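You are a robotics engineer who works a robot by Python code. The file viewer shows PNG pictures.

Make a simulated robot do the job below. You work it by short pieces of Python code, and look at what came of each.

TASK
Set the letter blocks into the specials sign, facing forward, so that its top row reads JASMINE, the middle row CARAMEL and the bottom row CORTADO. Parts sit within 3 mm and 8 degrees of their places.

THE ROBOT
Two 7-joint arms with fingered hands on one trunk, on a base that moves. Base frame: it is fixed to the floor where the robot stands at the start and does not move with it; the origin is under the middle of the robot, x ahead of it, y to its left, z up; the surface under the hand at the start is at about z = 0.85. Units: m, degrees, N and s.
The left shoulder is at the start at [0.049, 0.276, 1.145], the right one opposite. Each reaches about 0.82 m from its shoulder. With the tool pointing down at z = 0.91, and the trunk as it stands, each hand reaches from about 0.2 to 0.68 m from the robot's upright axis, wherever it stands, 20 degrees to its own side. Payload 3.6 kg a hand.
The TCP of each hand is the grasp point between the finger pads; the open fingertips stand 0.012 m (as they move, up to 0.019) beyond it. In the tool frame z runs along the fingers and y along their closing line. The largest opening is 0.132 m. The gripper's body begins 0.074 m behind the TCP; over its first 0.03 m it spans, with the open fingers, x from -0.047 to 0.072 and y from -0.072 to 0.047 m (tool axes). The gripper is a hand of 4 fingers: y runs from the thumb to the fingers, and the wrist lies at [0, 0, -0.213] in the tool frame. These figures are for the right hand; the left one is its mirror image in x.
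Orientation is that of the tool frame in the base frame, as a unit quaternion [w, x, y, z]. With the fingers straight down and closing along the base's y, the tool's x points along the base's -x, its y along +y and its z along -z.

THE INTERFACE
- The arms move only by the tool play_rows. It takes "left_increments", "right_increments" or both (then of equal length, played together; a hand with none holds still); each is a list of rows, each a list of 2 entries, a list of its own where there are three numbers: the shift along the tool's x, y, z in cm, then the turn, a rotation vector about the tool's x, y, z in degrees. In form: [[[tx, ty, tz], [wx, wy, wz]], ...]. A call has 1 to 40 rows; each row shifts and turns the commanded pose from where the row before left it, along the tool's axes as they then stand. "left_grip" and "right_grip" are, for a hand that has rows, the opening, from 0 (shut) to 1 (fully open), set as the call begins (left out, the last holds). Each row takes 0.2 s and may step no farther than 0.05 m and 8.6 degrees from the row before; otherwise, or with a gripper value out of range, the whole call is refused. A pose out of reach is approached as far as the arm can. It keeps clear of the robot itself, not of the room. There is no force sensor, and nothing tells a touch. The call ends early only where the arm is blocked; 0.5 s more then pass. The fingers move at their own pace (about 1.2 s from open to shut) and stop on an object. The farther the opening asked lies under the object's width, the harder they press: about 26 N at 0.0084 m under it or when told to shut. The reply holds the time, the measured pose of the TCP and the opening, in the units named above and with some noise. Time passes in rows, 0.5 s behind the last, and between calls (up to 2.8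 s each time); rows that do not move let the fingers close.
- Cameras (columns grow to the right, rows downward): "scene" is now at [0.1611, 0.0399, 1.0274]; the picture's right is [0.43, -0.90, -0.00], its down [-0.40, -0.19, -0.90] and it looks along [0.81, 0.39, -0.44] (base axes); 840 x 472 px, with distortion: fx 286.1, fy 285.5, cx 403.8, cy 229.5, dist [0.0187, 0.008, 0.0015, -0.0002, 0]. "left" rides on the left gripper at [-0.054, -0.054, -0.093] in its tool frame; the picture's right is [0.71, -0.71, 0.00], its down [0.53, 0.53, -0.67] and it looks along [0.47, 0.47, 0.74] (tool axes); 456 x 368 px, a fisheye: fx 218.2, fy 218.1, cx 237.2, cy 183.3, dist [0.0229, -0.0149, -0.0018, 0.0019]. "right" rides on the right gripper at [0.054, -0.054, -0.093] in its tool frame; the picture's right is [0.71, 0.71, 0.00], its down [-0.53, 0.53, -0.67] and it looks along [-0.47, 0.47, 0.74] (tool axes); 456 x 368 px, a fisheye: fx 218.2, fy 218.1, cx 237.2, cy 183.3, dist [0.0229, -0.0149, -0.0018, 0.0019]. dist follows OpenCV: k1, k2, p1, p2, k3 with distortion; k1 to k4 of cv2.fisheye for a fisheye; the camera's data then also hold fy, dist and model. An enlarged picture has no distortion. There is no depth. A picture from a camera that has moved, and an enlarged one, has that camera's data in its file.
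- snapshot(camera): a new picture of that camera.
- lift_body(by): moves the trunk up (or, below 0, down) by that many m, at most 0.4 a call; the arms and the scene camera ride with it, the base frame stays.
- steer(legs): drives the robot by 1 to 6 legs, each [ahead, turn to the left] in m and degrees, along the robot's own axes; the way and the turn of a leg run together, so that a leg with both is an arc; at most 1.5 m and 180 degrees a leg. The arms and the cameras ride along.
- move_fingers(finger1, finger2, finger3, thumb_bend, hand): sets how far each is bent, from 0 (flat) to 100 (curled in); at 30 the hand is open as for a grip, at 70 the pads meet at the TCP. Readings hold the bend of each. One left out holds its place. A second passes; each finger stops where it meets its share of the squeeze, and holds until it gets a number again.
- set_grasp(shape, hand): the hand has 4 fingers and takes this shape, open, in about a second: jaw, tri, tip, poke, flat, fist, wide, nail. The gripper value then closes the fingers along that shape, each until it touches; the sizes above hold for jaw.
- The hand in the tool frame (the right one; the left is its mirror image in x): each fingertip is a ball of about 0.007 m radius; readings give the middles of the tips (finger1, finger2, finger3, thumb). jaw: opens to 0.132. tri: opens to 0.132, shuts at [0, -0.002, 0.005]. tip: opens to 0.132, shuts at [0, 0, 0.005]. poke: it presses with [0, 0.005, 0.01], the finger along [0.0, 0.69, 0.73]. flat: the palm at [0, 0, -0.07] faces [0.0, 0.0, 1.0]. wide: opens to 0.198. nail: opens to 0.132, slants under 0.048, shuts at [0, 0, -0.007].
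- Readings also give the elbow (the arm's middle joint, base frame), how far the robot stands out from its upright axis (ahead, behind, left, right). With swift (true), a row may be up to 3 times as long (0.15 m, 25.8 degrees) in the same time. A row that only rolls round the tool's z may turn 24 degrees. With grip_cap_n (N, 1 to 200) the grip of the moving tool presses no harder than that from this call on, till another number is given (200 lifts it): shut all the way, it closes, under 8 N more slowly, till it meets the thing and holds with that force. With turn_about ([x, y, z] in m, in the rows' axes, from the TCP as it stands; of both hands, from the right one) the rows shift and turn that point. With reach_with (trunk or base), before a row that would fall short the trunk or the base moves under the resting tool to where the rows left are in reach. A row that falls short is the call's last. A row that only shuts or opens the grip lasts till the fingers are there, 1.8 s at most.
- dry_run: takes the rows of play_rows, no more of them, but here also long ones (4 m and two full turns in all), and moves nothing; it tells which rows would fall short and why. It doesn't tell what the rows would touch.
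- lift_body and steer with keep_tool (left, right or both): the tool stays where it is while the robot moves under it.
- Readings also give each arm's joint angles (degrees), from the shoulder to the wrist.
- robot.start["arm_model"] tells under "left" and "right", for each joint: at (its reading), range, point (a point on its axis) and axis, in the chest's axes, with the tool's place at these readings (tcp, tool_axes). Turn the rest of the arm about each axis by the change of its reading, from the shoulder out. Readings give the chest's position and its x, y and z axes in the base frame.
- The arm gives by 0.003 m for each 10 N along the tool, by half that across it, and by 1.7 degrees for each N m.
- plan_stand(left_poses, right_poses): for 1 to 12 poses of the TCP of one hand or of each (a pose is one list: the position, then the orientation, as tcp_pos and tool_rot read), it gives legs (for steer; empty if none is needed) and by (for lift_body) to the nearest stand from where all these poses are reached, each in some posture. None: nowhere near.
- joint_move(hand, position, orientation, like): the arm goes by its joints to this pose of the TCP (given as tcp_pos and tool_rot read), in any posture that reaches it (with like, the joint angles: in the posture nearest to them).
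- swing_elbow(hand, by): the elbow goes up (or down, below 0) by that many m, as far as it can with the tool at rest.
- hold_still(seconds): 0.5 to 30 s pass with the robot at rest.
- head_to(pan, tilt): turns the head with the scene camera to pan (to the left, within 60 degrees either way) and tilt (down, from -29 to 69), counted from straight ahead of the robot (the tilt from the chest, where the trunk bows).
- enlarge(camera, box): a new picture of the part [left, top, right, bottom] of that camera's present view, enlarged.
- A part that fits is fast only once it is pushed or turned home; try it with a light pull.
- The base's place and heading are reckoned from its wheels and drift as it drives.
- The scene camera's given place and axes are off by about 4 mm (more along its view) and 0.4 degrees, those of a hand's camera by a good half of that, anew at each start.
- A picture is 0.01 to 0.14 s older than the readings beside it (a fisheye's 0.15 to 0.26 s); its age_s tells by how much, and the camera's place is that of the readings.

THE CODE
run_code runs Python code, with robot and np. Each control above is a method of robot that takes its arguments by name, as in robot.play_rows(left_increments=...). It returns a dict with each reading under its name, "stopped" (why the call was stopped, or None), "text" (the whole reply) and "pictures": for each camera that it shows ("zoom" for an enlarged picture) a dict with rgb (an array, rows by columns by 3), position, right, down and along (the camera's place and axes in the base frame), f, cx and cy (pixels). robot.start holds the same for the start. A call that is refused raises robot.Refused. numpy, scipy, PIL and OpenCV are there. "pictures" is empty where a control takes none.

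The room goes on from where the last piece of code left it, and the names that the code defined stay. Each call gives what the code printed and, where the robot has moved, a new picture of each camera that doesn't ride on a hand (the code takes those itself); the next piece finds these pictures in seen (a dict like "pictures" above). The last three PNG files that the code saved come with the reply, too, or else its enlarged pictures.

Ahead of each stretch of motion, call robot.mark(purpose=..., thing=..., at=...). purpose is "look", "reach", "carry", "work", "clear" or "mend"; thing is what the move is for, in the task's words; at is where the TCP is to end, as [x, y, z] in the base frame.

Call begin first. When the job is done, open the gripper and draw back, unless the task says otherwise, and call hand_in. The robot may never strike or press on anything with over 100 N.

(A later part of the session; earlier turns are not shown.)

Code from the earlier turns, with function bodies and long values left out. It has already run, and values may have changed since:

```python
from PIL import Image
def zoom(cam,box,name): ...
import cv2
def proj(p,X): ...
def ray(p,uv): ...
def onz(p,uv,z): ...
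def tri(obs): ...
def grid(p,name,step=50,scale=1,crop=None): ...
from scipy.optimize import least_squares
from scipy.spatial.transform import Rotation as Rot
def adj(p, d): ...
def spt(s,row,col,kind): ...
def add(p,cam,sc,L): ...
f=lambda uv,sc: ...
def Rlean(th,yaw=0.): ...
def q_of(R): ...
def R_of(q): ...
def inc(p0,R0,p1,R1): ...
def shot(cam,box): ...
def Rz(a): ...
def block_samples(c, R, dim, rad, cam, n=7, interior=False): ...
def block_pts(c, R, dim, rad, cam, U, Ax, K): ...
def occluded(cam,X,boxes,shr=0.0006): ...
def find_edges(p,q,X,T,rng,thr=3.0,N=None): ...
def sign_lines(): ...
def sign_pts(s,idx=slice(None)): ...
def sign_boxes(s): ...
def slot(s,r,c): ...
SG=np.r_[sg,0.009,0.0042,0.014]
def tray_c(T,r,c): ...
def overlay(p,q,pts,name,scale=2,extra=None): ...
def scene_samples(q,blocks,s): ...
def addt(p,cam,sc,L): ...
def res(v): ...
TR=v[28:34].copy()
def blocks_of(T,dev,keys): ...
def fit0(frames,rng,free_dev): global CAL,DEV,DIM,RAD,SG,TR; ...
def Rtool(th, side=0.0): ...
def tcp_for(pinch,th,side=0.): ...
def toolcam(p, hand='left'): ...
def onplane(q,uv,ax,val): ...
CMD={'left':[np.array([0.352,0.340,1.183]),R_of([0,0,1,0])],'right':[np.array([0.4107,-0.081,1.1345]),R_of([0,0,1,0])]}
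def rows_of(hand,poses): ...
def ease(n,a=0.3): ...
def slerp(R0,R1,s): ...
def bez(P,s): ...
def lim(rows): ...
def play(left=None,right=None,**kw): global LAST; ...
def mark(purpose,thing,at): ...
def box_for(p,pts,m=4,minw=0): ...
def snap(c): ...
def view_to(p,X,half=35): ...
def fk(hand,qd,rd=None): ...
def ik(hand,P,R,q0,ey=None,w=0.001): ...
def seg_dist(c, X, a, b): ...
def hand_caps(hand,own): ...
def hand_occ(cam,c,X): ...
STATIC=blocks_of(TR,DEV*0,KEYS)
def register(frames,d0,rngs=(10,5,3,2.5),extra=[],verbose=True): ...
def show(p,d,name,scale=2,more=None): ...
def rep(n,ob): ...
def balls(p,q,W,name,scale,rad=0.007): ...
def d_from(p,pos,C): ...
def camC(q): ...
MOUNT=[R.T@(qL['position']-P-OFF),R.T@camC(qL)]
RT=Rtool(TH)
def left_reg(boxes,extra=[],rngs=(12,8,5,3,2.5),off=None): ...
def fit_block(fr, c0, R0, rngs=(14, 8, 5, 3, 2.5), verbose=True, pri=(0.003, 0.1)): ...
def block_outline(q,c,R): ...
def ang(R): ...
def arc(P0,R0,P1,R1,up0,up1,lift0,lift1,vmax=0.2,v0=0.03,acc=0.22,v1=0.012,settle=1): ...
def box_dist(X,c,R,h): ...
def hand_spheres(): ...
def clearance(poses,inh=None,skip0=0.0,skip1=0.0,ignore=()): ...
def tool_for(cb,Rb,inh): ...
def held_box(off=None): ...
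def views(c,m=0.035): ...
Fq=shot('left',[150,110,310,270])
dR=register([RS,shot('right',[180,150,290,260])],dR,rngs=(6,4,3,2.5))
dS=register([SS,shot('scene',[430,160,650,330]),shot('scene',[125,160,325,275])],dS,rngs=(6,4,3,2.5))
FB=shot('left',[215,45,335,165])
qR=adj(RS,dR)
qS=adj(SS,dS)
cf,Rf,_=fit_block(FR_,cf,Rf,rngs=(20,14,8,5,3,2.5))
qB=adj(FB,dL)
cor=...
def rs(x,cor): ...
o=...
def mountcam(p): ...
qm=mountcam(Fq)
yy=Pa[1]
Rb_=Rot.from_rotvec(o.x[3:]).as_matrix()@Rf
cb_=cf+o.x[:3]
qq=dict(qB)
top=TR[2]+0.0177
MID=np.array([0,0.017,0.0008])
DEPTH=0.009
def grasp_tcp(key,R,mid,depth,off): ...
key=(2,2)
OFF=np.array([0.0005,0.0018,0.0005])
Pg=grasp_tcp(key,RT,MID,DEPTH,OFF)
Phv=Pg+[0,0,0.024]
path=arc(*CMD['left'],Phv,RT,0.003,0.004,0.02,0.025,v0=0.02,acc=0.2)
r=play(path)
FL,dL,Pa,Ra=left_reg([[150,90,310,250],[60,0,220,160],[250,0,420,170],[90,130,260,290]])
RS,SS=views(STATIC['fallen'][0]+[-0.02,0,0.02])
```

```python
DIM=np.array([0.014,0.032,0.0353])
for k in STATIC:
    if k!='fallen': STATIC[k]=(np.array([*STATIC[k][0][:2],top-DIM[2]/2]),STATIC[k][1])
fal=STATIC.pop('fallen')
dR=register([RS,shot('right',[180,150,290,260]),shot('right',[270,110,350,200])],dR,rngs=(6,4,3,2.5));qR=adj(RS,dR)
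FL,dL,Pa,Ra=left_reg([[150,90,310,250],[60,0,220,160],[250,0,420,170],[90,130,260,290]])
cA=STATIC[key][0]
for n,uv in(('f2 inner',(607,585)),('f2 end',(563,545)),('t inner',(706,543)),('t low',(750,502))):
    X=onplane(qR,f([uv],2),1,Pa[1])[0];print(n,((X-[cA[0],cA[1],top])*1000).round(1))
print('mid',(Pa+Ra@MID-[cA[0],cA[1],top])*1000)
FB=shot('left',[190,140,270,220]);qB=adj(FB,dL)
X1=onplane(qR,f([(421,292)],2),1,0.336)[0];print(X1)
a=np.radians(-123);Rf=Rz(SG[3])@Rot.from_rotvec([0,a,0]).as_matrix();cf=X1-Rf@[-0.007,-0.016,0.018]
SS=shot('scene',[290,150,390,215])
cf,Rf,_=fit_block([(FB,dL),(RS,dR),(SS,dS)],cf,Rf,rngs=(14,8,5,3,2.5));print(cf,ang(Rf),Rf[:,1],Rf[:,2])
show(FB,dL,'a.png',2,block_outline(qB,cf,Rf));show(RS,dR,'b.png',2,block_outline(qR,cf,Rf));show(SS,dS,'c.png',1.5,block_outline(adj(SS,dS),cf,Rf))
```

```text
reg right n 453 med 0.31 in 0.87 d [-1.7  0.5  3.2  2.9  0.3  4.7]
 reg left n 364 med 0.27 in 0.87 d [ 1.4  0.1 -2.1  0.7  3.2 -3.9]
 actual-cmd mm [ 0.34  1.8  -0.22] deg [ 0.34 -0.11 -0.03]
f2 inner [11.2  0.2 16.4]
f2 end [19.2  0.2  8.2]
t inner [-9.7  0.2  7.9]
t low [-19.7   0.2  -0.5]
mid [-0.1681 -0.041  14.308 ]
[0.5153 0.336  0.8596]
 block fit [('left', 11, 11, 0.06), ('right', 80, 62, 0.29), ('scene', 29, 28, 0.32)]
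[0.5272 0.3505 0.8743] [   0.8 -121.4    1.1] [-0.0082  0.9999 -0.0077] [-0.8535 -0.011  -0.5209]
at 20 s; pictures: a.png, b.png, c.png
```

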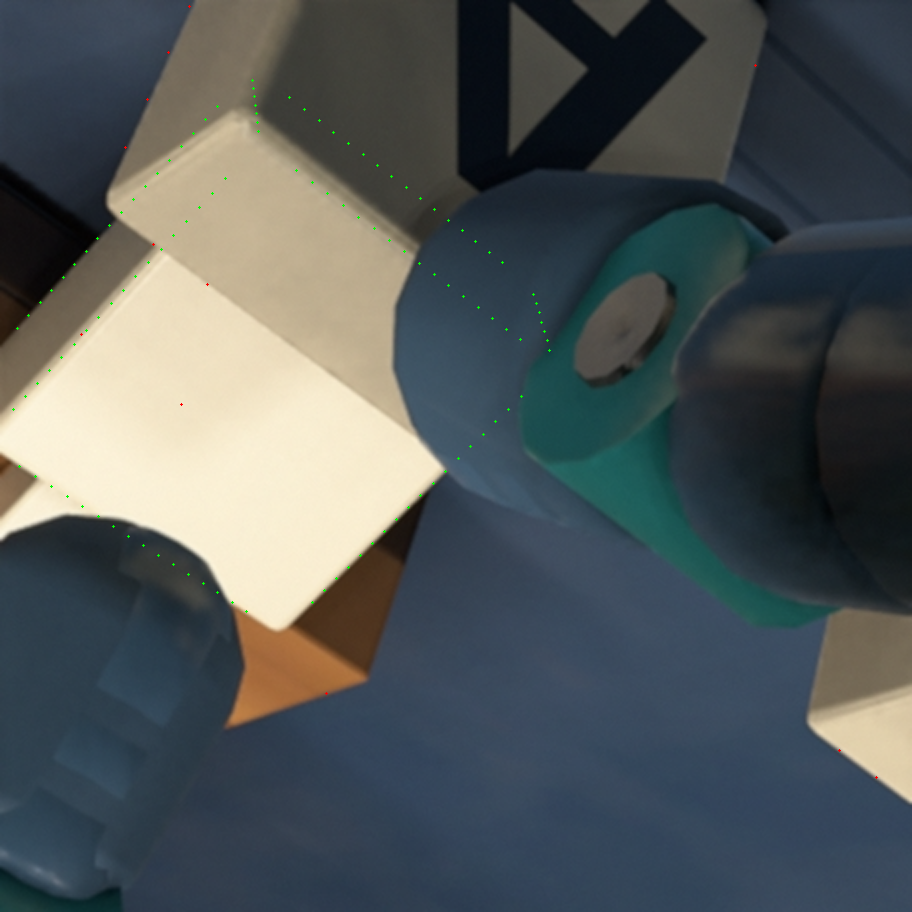

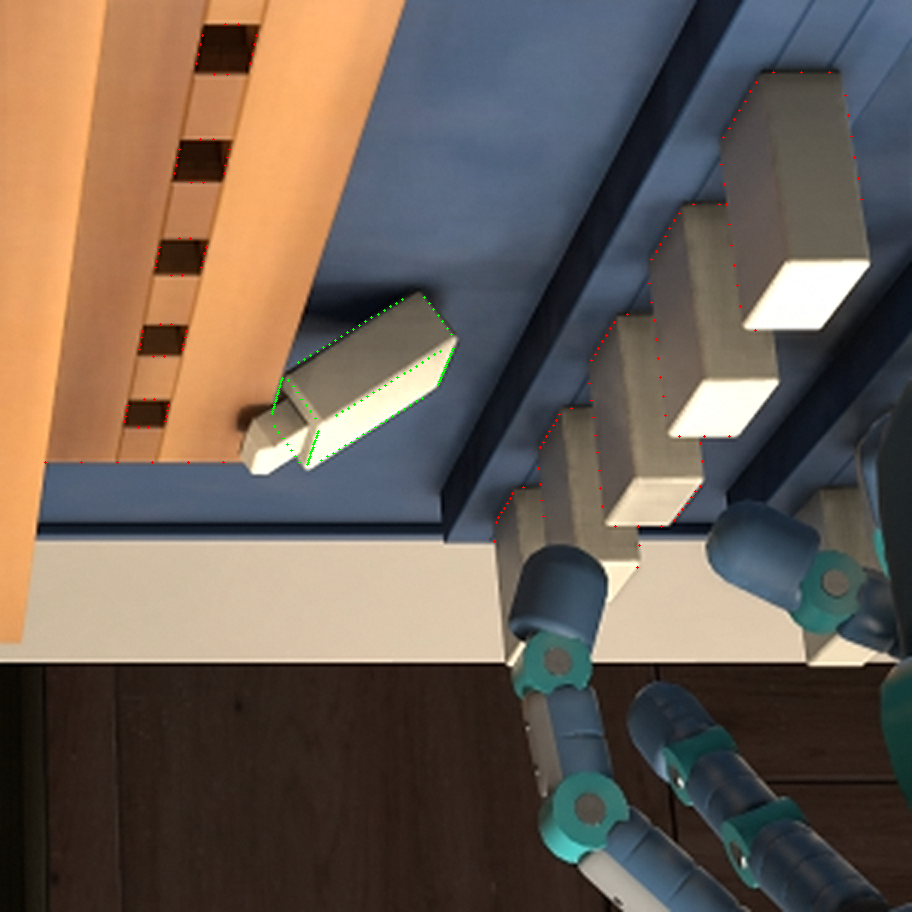

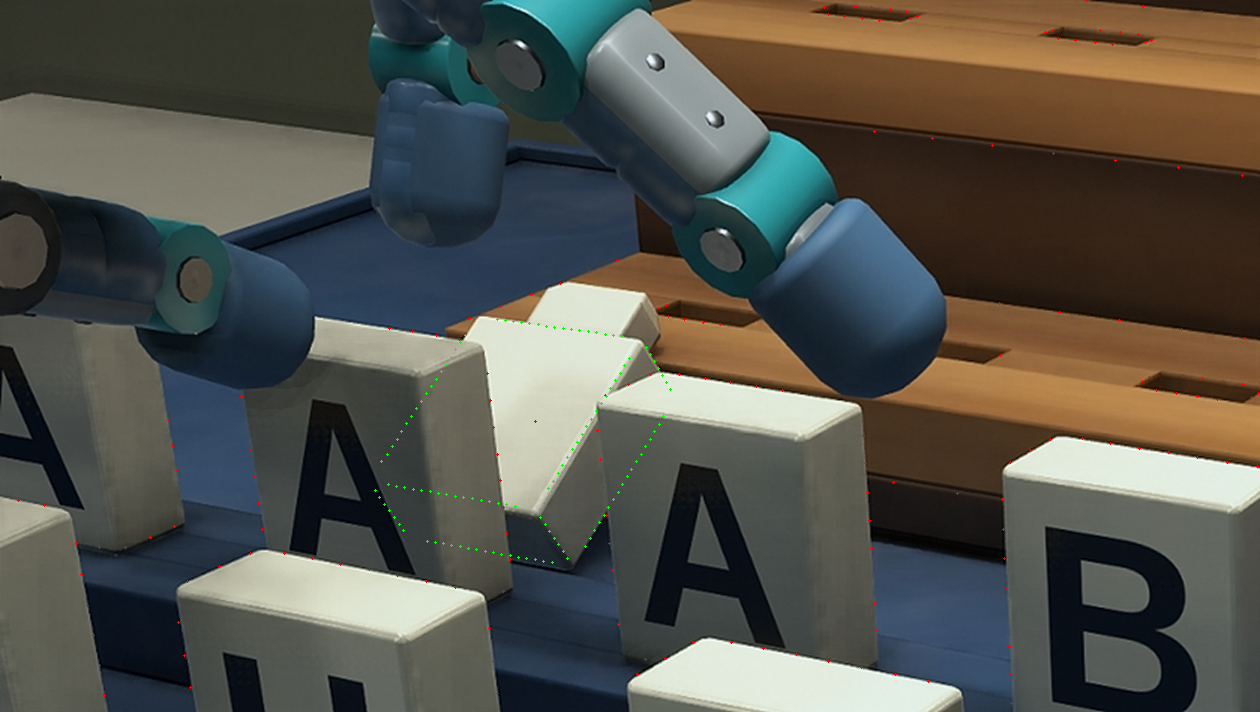

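```python
FALLEN=(cf,Rf);STATIC['fallen']=FALLEN
def descend(P1,R1=None,n=4,lat=2.0,settle=0):
    P0,R0=CMD['left'];R1=R0 if R1 is None else R1
    ps=[(P0+(P1-P0)*[min(1,lat*s),min(1,lat*s),s],slerp(R0,R1,min(1,lat*s))) for s in ease(n,0.45)]
    return ps+[ps[-1]]*settle
Pg=CMD['left'][0]+[-0.0003,0,-0.0235]
mark('reach','letter block A',Pg)
r=play(descend(Pg))
r=robot.move_fingers(finger2=58.4,thumb_bend=80.4,hand='left');LAST=r
print(r['clock'],r['left_bend'],r['left_fingertips'])
c0,R0=STATIC.pop(key)
FL,dL,Pa,Ra=left_reg([[150,110,310,270],[60,0,220,160],[250,0,420,170],[90,130,260,290]],[(c0,R0,DIM/2)])
RS,SS=views(c0+[-0.02,0,0.02])
c,Rb,_=fit_block([(FL[0],dL),(RS,dR),(SS,dS)],c0,R0);print((c-c0)*1000,ang(Rb));INH=[Ra.T@(c-Pa),Ra.T@Rb];print('in hand',INH[0]*1000)
show(FL[0],dL,'a.png',2,block_outline(adj(FL[0],dL),c,Rb));show(RS,dR,'b.png',2,block_outline(adj(RS,dR),c,Rb));show(SS,dS,'c.png',1.5,block_outline(adj(SS,dS),c,Rb))
```

```text
left t 21.1 stopped None read-cmd mm [2.  0.9 0.6] deg [ 0.24 -0.2   0.09]
22.1 [5.0, 58.0, 5.0, 77.0] [[-0.0975, 0.0002, -0.011], [0.0005, 0.0263, 0.0049], [0.097, -0.0005, -0.011], [0.0004, 0.0051, -0.0016]]
 reg left n 250 med 0.26 in 0.88 d [ 3.9 -0.5 -1.3  1.4  2.  -3.3]
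 actual-cmd mm [ 0.09  2.4  -0.14] deg [ 0.36 -0.16 -0.04]
 block fit [('left', 61, 54, 0.37), ('right', 41, 36, 0.31), ('scene', 39, 23, 0.64)]
[-1.1631  0.1053 -0.1264] [ 1.  -1.5 -0.5]
in hand [-0.5149 13.6051  8.8025]
at 22 s; pictures: scene, a.png, b.png, c.png
```

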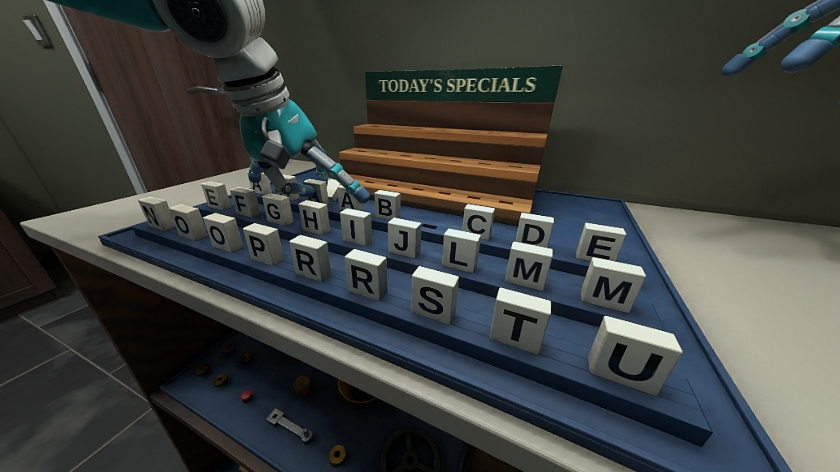

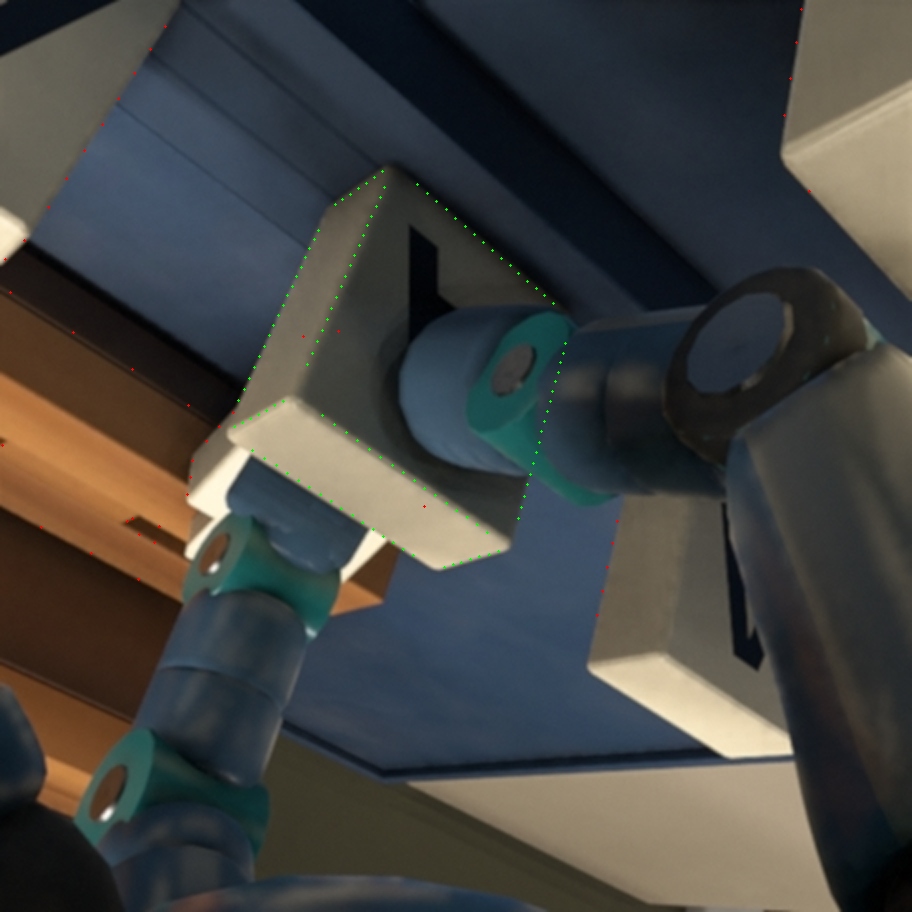

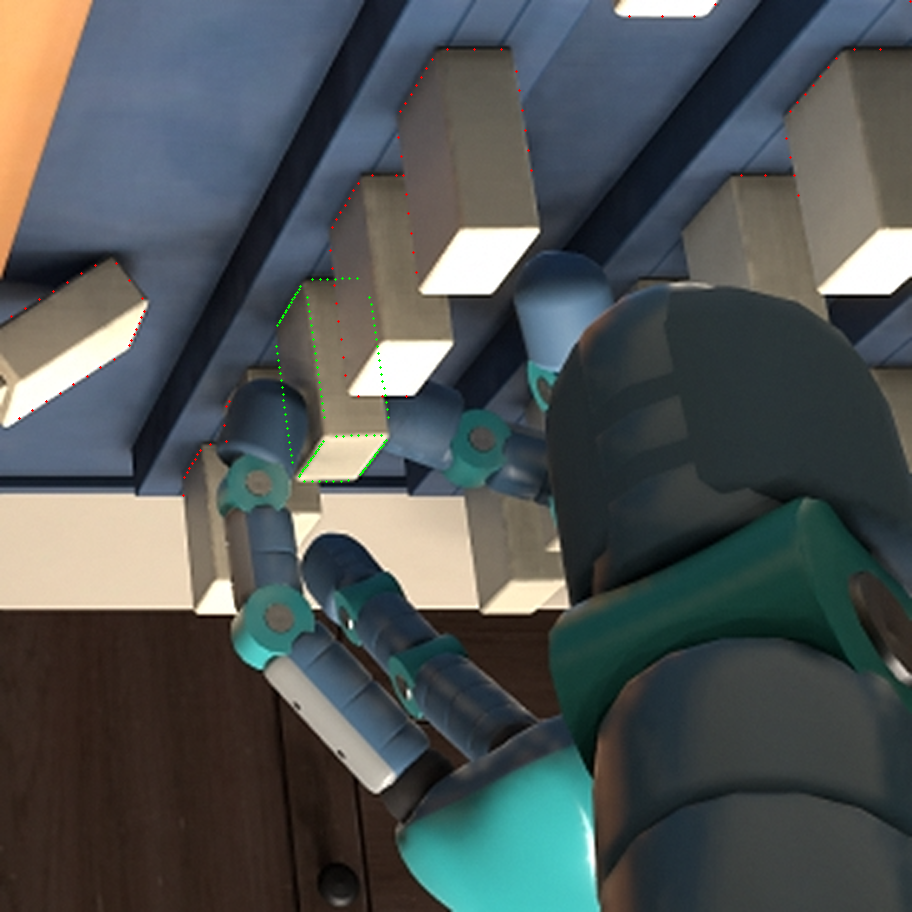

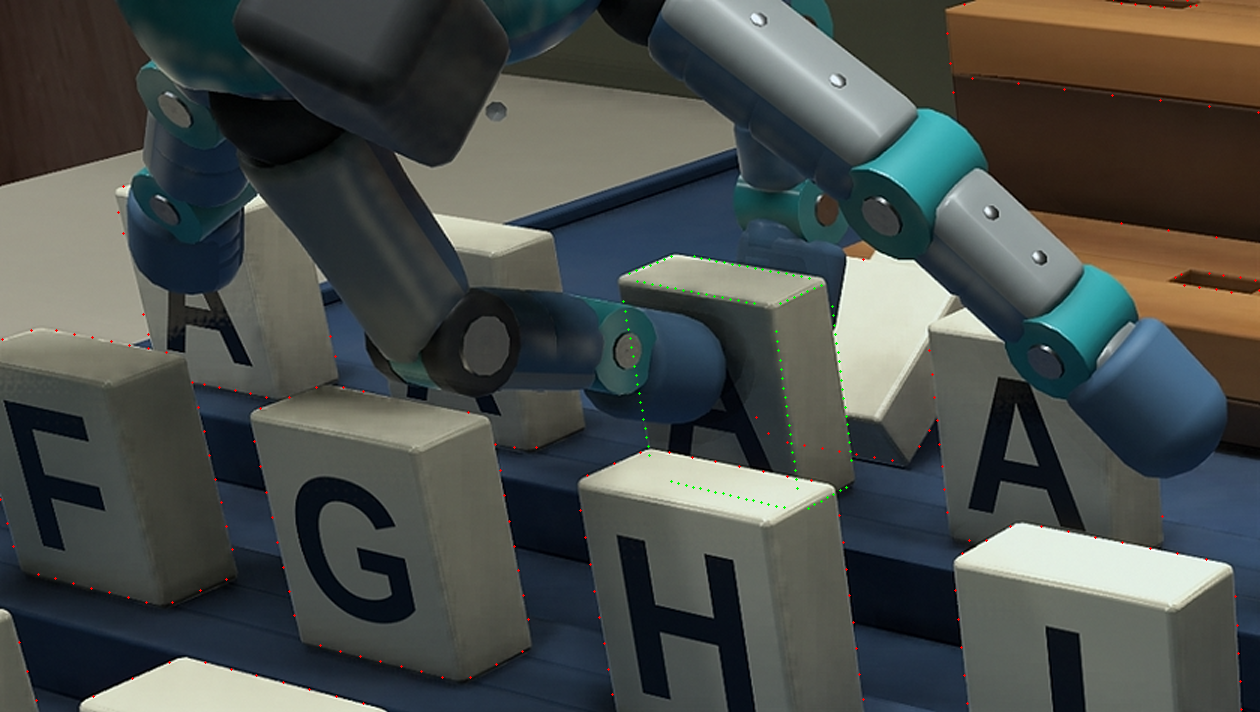

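```python
PR=snap('right');qq=adj(PR,dR);pin=Pa+Ra@MID
u=proj(qq,[pin])[0];RZ=shot('right',[u[0]-16,u[1]-14,u[0]+20,u[1]+22]);qz=adj(RZ,dR)
W=Pa+np.array(r['left_fingertips'])[[1,3]]@Ra.T
balls(RZ,qz,W,'a.png',2)
im=np.array(Image.open('a.png'))
sec=c+np.array([[a*0.007,0,b*0.018] for a,b in((-1,-1),(-1,1),(1,1),(1,-1))])@Rb.T
cv2.polylines(im,[((proj(qz,sec)+0.5)*2-0.5).round().astype(np.int32)],True,(0,255,0),1);Image.fromarray(im).save('a.png')
print('tips in block frame',((W-c)@Rb*1000))
print(r['text'])
```

```text
tips in block frame [[ 10.7628   1.1877   7.7571]
 [-11.4002   0.8882   7.1156]]
clock: 22.1
left_tcp_pos: [0.4572, 0.3298, 0.8946]
left_tool_rot: [0.123, 0.699, 0.693, 0.125]
left_opening: 0.0825
left_shape: fingers
left_bend: [5.0, 58.0, 5.0, 77.0]
left_fingertips: [[-0.0975, 0.0002, -0.011], [0.0005, 0.0263, 0.0049], [0.097, -0.0005, -0.011], [0.0004, 0.0051, -0.0016]]
left_joint angles: [71.9, 81.5, -76.0, 122.7, -108.8, 66.2, -117.7]
left_elbow: [0.2019, 0.55, 1.1636]
right_tcp_pos: [0.6173, -0.1869, 1.0315]
right_tool_rot: [0.068, -0.377, 0.909, 0.161]
right_opening: 0.1316
right_shape: jaw
right_bend: [30.0, 30.0, 30.0, 30.0]
right_fingertips: [[0.071, 0.0003, 0.0052], [-0.0003, 0.0718, 0.0048], [-0.0721, 0.0004, 0.0047], [-0.0004, -0.0734, 0.0054]]
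right_joint angles: [84.2, 32.6, -35.9, 46.2, 80.7, -103.4, -106.2]
right_elbow: [0.3531, -0.343, 1.1339]
trunk travel left (down, up): [-0.395, 0.28]
robot x, y, heading: [-0.0011, 0.0015, -0.3]
stands out: [0.678, 0.254, 0.62, 0.419]
chest position: [0.0084, 0.0, 1.118]
chest axes: [[0.9992, 0.0, -0.0408], [0.0, 1.0, 0.0], [0.0408, 0.0, 0.9992]]
head pan, tilt: [25.4, 26.0]
at 22 s; pictures: a.png
```

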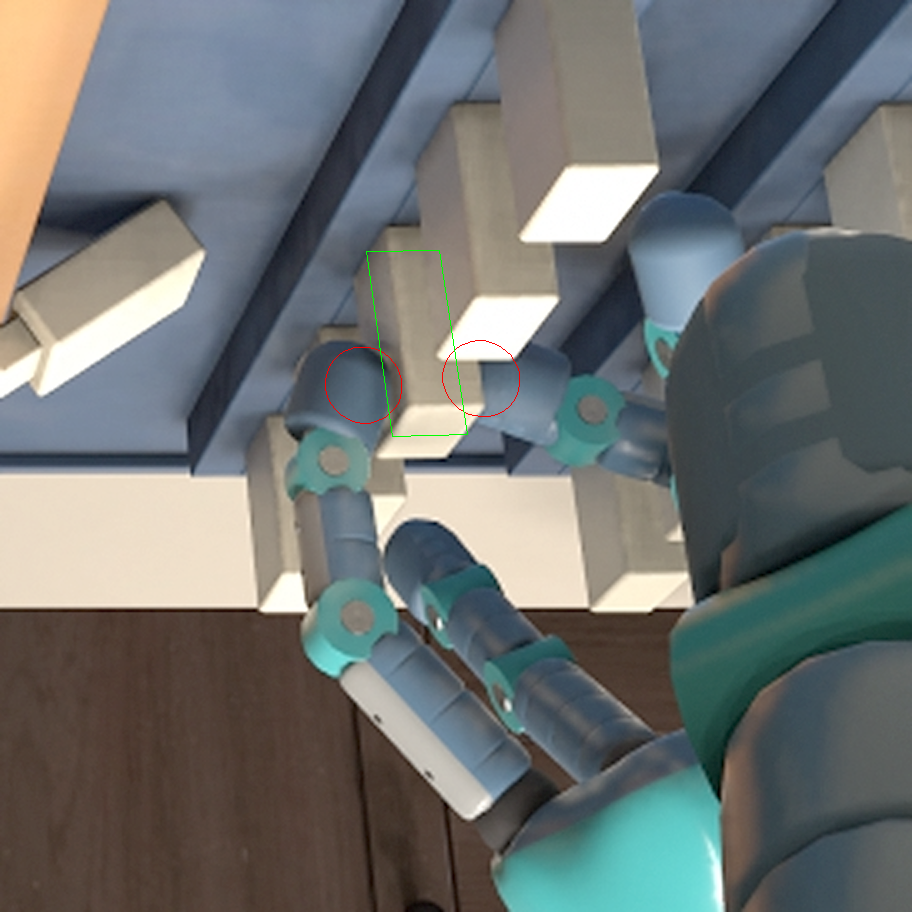

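```python
DIMS=DIM.copy();DIMH=np.array([0.014,0.032,0.036])
_fit_block=fit_block
def fit_held(fr,c0,R0,**k):
    global DIM
    DIM=DIMH
    try: return _fit_block(fr,c0,R0,**k)
    finally: DIM=DIMS
c,Rb,_=fit_held([(FL[0],dL),(RS,dR),(SS,dS)],c,Rb,rngs=(5,3,2.5));INH=[Ra.T@(c-Pa),Ra.T@Rb];print('in hand',INH[0]*1000,ang(Rb))
P1=CMD['left'][0]+[0,0,0.016]
mark('carry','letter block A',P1)
r=play(descend(P1,n=4,settle=1));print(r['left_bend'],r['left_fingertips'])
def measure(show_=True,third=[250,0,420,170]):
    global FL,dL,Pa,Ra,RS,SS,dR,dS,INH
    c,Rb=held_box();ex=[(c-Rb[:,2]*0.006,Rb,DIM/2+[0,0,0.006])]
    FL,dL,Pa,Ra=left_reg([[150,110,310,270],[60,0,220,160],third,[90,130,260,290],[170,40,310,180]],ex)
    c,Rb=Pa+Ra@INH[0],Ra@INH[1]
    RS,SS=views(c)
    dR=register([RS,shot('right',[180,150,290,260])],dR,rngs=(4,3,2.5),extra=ex,verbose=False);dS=register([SS,shot('scene',[430,160,650,330]),shot('scene',[125,160,325,275])],dS,rngs=(4,3,2.5),extra=ex,verbose=False)
    FB=shot('left',[175,105,275,225])
    fr=[(FB,dL),(RS,dR),(SS,dS)]
    c,Rb,n=fit_held(fr,c,Rb,rngs=(24,14,8,5,3,2.5))
    old=INH;INH=[Ra.T@(c-Pa),Ra.T@Rb]
    print(' block',c,'ang',ang(Rb),'in hand',(INH[0]*1000).round(2),'change',((INH[0]-old[0])*1000).round(2))
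    if show_:
        ims=[show(p,d,None,1.5,block_outline(adj(p,d),c,Rb)) for p,d in fr]
        ims[2]=ims[2][:684,288:972]
        Image.fromarray(np.hstack(ims)).save('a.png')
    return c,Rb
c,Rb=measure()
```

```text
block fit [('left', 62, 51, 0.42), ('right', 41, 33, 0.35), ('scene', 38, 27, 0.4)]
in hand [-0.5708 13.4984  8.9511] [ 0.9 -0.9  0.5]
left t 23.3 stopped None read-cmd mm [2.6 0.2 0.7] deg [ 0.24 -0.2   0.09]
[5.0, 58.0, 5.0, 75.0] [[-0.0975, 0.0002, -0.011], [0.0003, 0.026, 0.0047], [0.097, -0.0005, -0.011], [-0.0004, 0.0042, 0.0003]]
 reg left n 327 med 0.28 in 0.83 d [ 2.4 -1.  -1.3  1.7  4.4 -2.6]
 actual-cmd mm [ 0.89  2.04 -1.41] deg [ 0.34 -0.06 -0.05]
 block fit [('left', 34, 25, 0.14), ('right', 37, 33, 0.27), ('scene', 59, 53, 0.25)]
 block [0.4725 0.3303 0.9039] ang [  1.  -13.4  -0.2] in hand [-0.43 13.81  9.54] change [0.14 0.31 0.59]
at 23 s; pictures: scene
```

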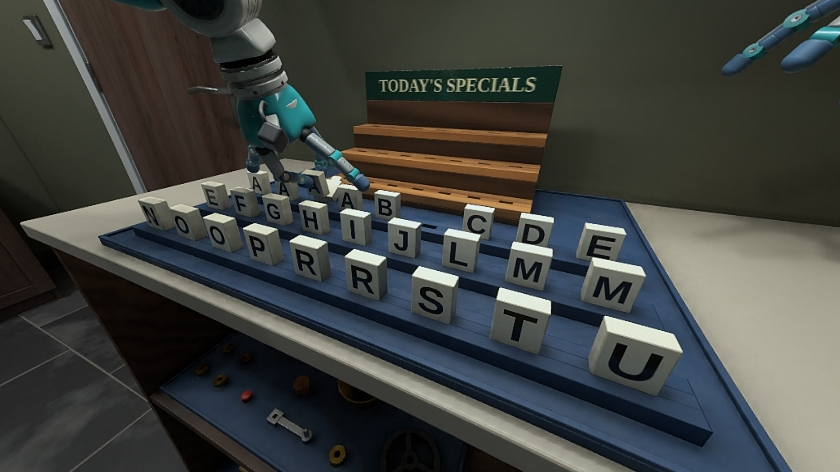

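View /workdir/runs/start0/a.png

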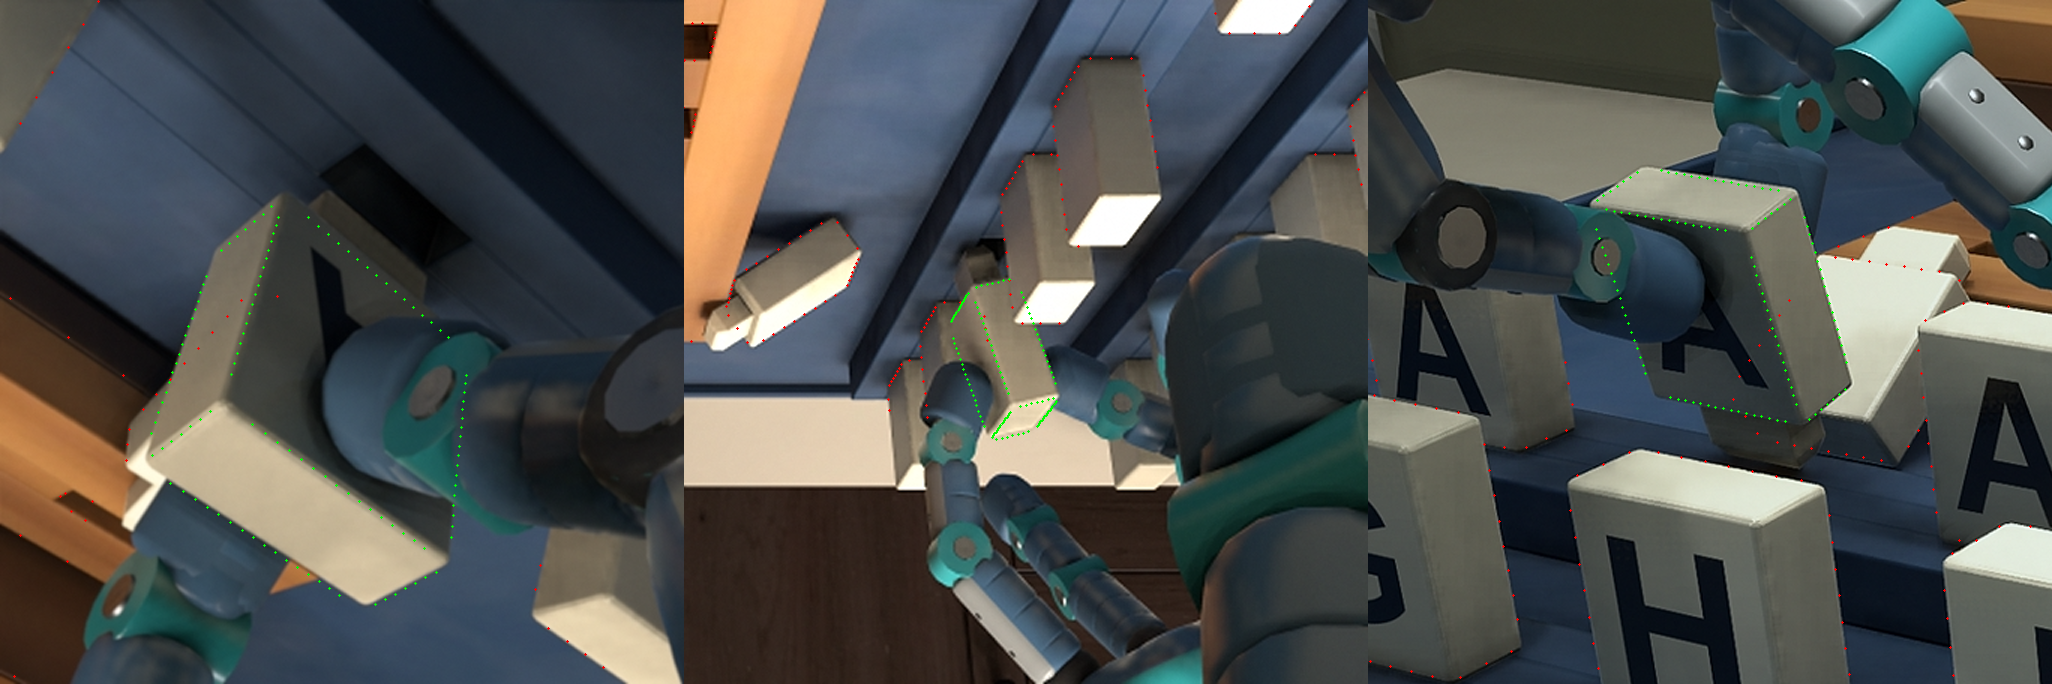

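```python
grid(FL[0],'a.png',scale=2)
pin=Pa+Ra@MID;u=proj(adj(snap('right'),dR),[pin])[0];RZ=shot('right',[u[0]-16,u[1]-18,u[0]+20,u[1]+18]);qz=adj(RZ,dR)
grid(RZ,'b.png',scale=2.5)
SZ=shot('scene',[265,150,345,200]);grid(SZ,'c.png',scale=1.5)
for nm,fr in(('left',[(shot('left',[175,105,275,225]),dL)]),('right',[(RS,dR)]),('scene',[(SS,dS)])):
    c_,R_,n=fit_held(fr,c,Rb,rngs=(8,5,3,2.5),pri=(.001,.1));print(nm,fr[0][0]['age_s'],c_,ang(R_))
```

```text
block fit [('left', 54, 51, 0.14)]
left 0.189 [0.472  0.33   0.9032] [  0.9 -13.2  -0.2]
 block fit [('right', 38, 36, 0.15)]
right 0.209 [0.4721 0.3301 0.9031] [ -2.  -12.5   1.2]
 block fit [('scene', 60, 58, 0.09)]
scene 0.03 [0.4729 0.3306 0.9039] [  0.1 -12.3  -0.6]
at 23 s; pictures: a.png, b.png, c.png
```

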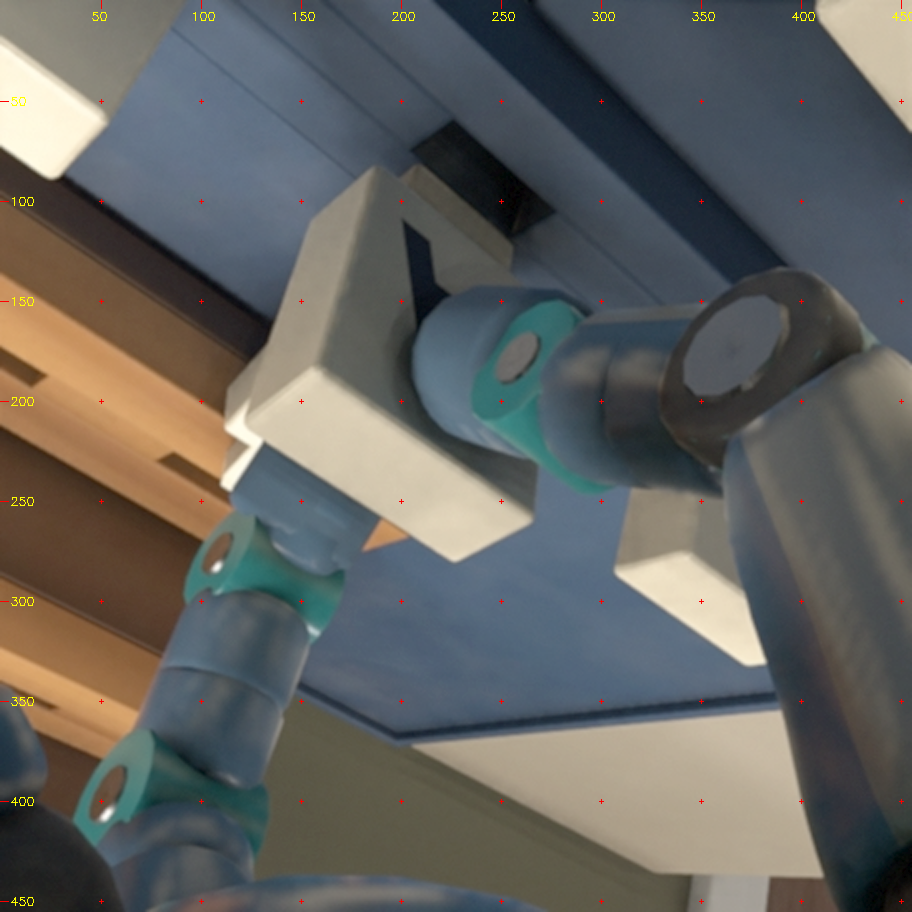

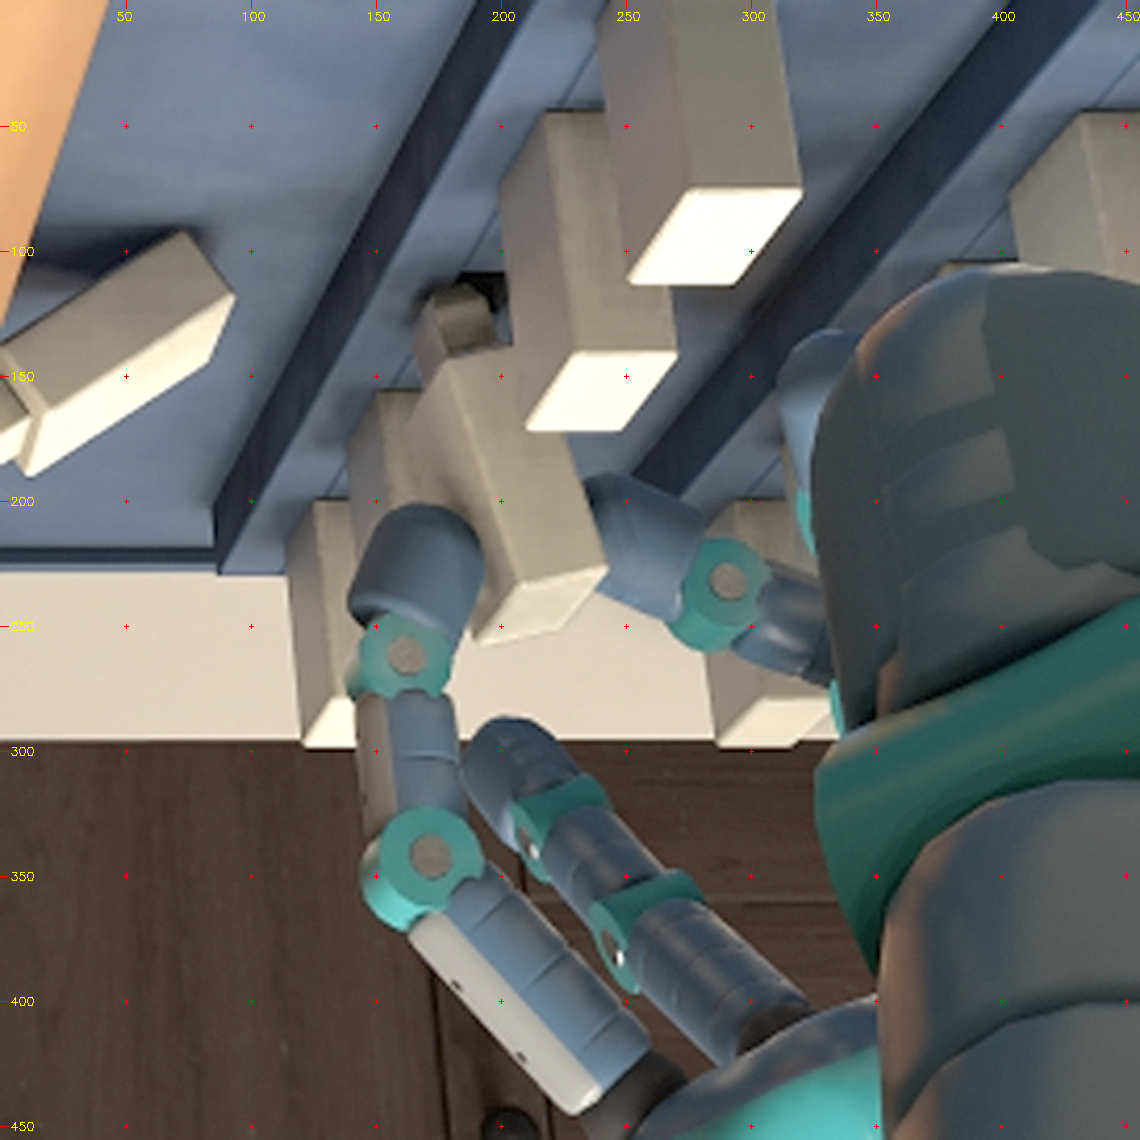

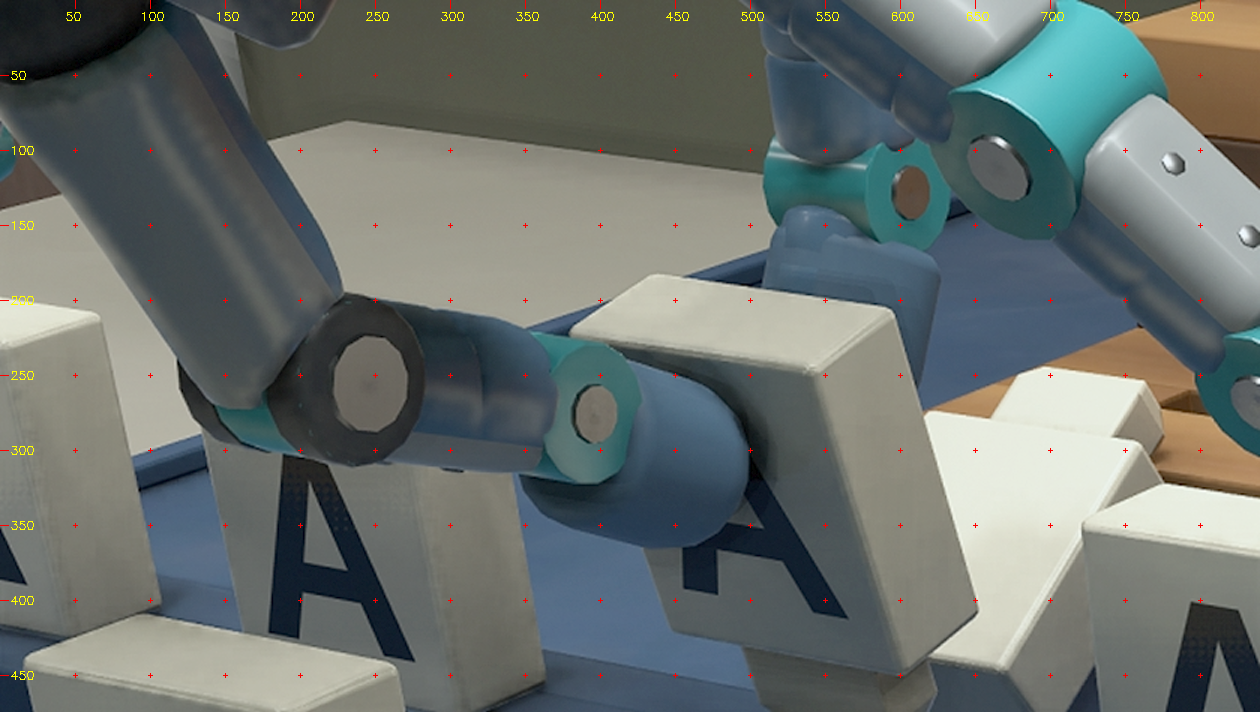

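```python
qm=mountcam(FL[0])
def joints(tD,tP,fD,fP,name):
    X=onplane(qm,f([tD,tP,fD,fP],2),0,-0.0075)[:,1:]*1000
    B=np.array([36,-72.])
    an=lambda v,s:np.degrees(np.arctan2(s*v[0],v[1])).round(1)
    print(name,X.round(1).tolist(),'thumb',an(X[1]-B*[-1,1],1),an(X[0]-X[1],1),'f2',an(X[3]-B,-1),an(X[2]-X[3],-1));return X
joints((514,367),(740,342),(205,568),(97,808),'free 56.5/79.2')
joints((515,371),(742,339),(203,566),(97,808),'grip1')
joints((513,369),(737,343),(215,553),(108,793),'grip2 slot')
X=joints((517,357),(733,346),(218,553),(108,793),'grip2 air')
print('block in tool',INH[0]*1000,INH[1][:,0],INH[1][:,2])
for p_ in X[[0,2]]: print('DIP in block frame',INH[1].T@(np.r_[0,p_]/1000-INH[0])*1000)
for uv in((728,581),(406,655),(430,856)): print('side view',Rb.T@(onplane(qz,f([uv],2.5),1,Pa[1]-0.0075)[0]-c)*1000)
for uv in((482,565),(420,505),(620,474)): print('side view',Rb.T@(onplane(qz,f([uv],2.5),1,Pa[1])[0]-c)*1000)
print('tips',(np.array(LAST['left_fingertips'])[[1,3]]-INH[0])@INH[1]*1000)
```

```text
free 56.5/79.2 [[-9.6, -16.5], [-31.6, -32.6], [39.8, -10.6], [49.8, -36.4]] thumb 6.3 53.9 f2 -21.2 21.1
grip1 [[-9.7, -17.2], [-31.8, -32.5], [40.4, -9.9], [49.8, -36.4]] thumb 6.0 55.4 f2 -21.2 19.5
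grip2 slot [[-9.5, -16.7], [-31.4, -32.5], [38.3, -9.2], [48.3, -35.4]] thumb 6.7 54.2 f2 -18.5 20.8
grip2 air [[-10.0, -15.4], [-31.0, -32.5], [37.6, -9.7], [48.3, -35.4]] thumb 7.2 50.9 f2 -18.5 22.5
block in tool [-0.426  13.8104  9.5412] [-0.0038  0.9932  0.1162] [-0.0114  0.1162 -0.9932]
DIP in block frame [-26.5386   0.5778  22.0438]
DIP in block frame [21.3953  0.7559 21.8466]
side view [-25.6587  -7.0116  20.9407]
side view [23.4532 -6.2763 20.2397]
side view [29.5828 -5.768  48.1548]
side view [6.0355 0.7864 8.5089]
side view [11.924   0.7159 -2.2409]
side view [-18.6228   0.2893   0.2655]
tips [[ 11.5416   0.8404   6.2159]
 [-10.6193   0.0781   8.0613]]
at 23 s; pictures: none, as the robot has not moved
```

```python
mark('mend','letter block A',CMD['left'][0])
r=robot.move_fingers(thumb_bend=78.0,hand='left');LAST=r;print(r['clock'],r['left_bend'],r['left_fingertips'])
grid(shot('left',[150,110,310,270]),'a.png',scale=2)
RZ=shot('right',[u[0]-16,u[1]-18,u[0]+20,u[1]+18]);grid(RZ,'b.png',scale=2.5)
SZ=shot('scene',[265,150,345,200]);grid(SZ,'c.png',scale=1.5)
```

```text
24.5 [5.0, 58.0, 5.0, 70.0] [[-0.0975, 0.0002, -0.011], [0.0002, 0.0258, 0.0042], [0.097, -0.0005, -0.011], [0.0007, 0.0015, 0.0019]]
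at 24 s; pictures: scene, a.png, b.png, c.png
```

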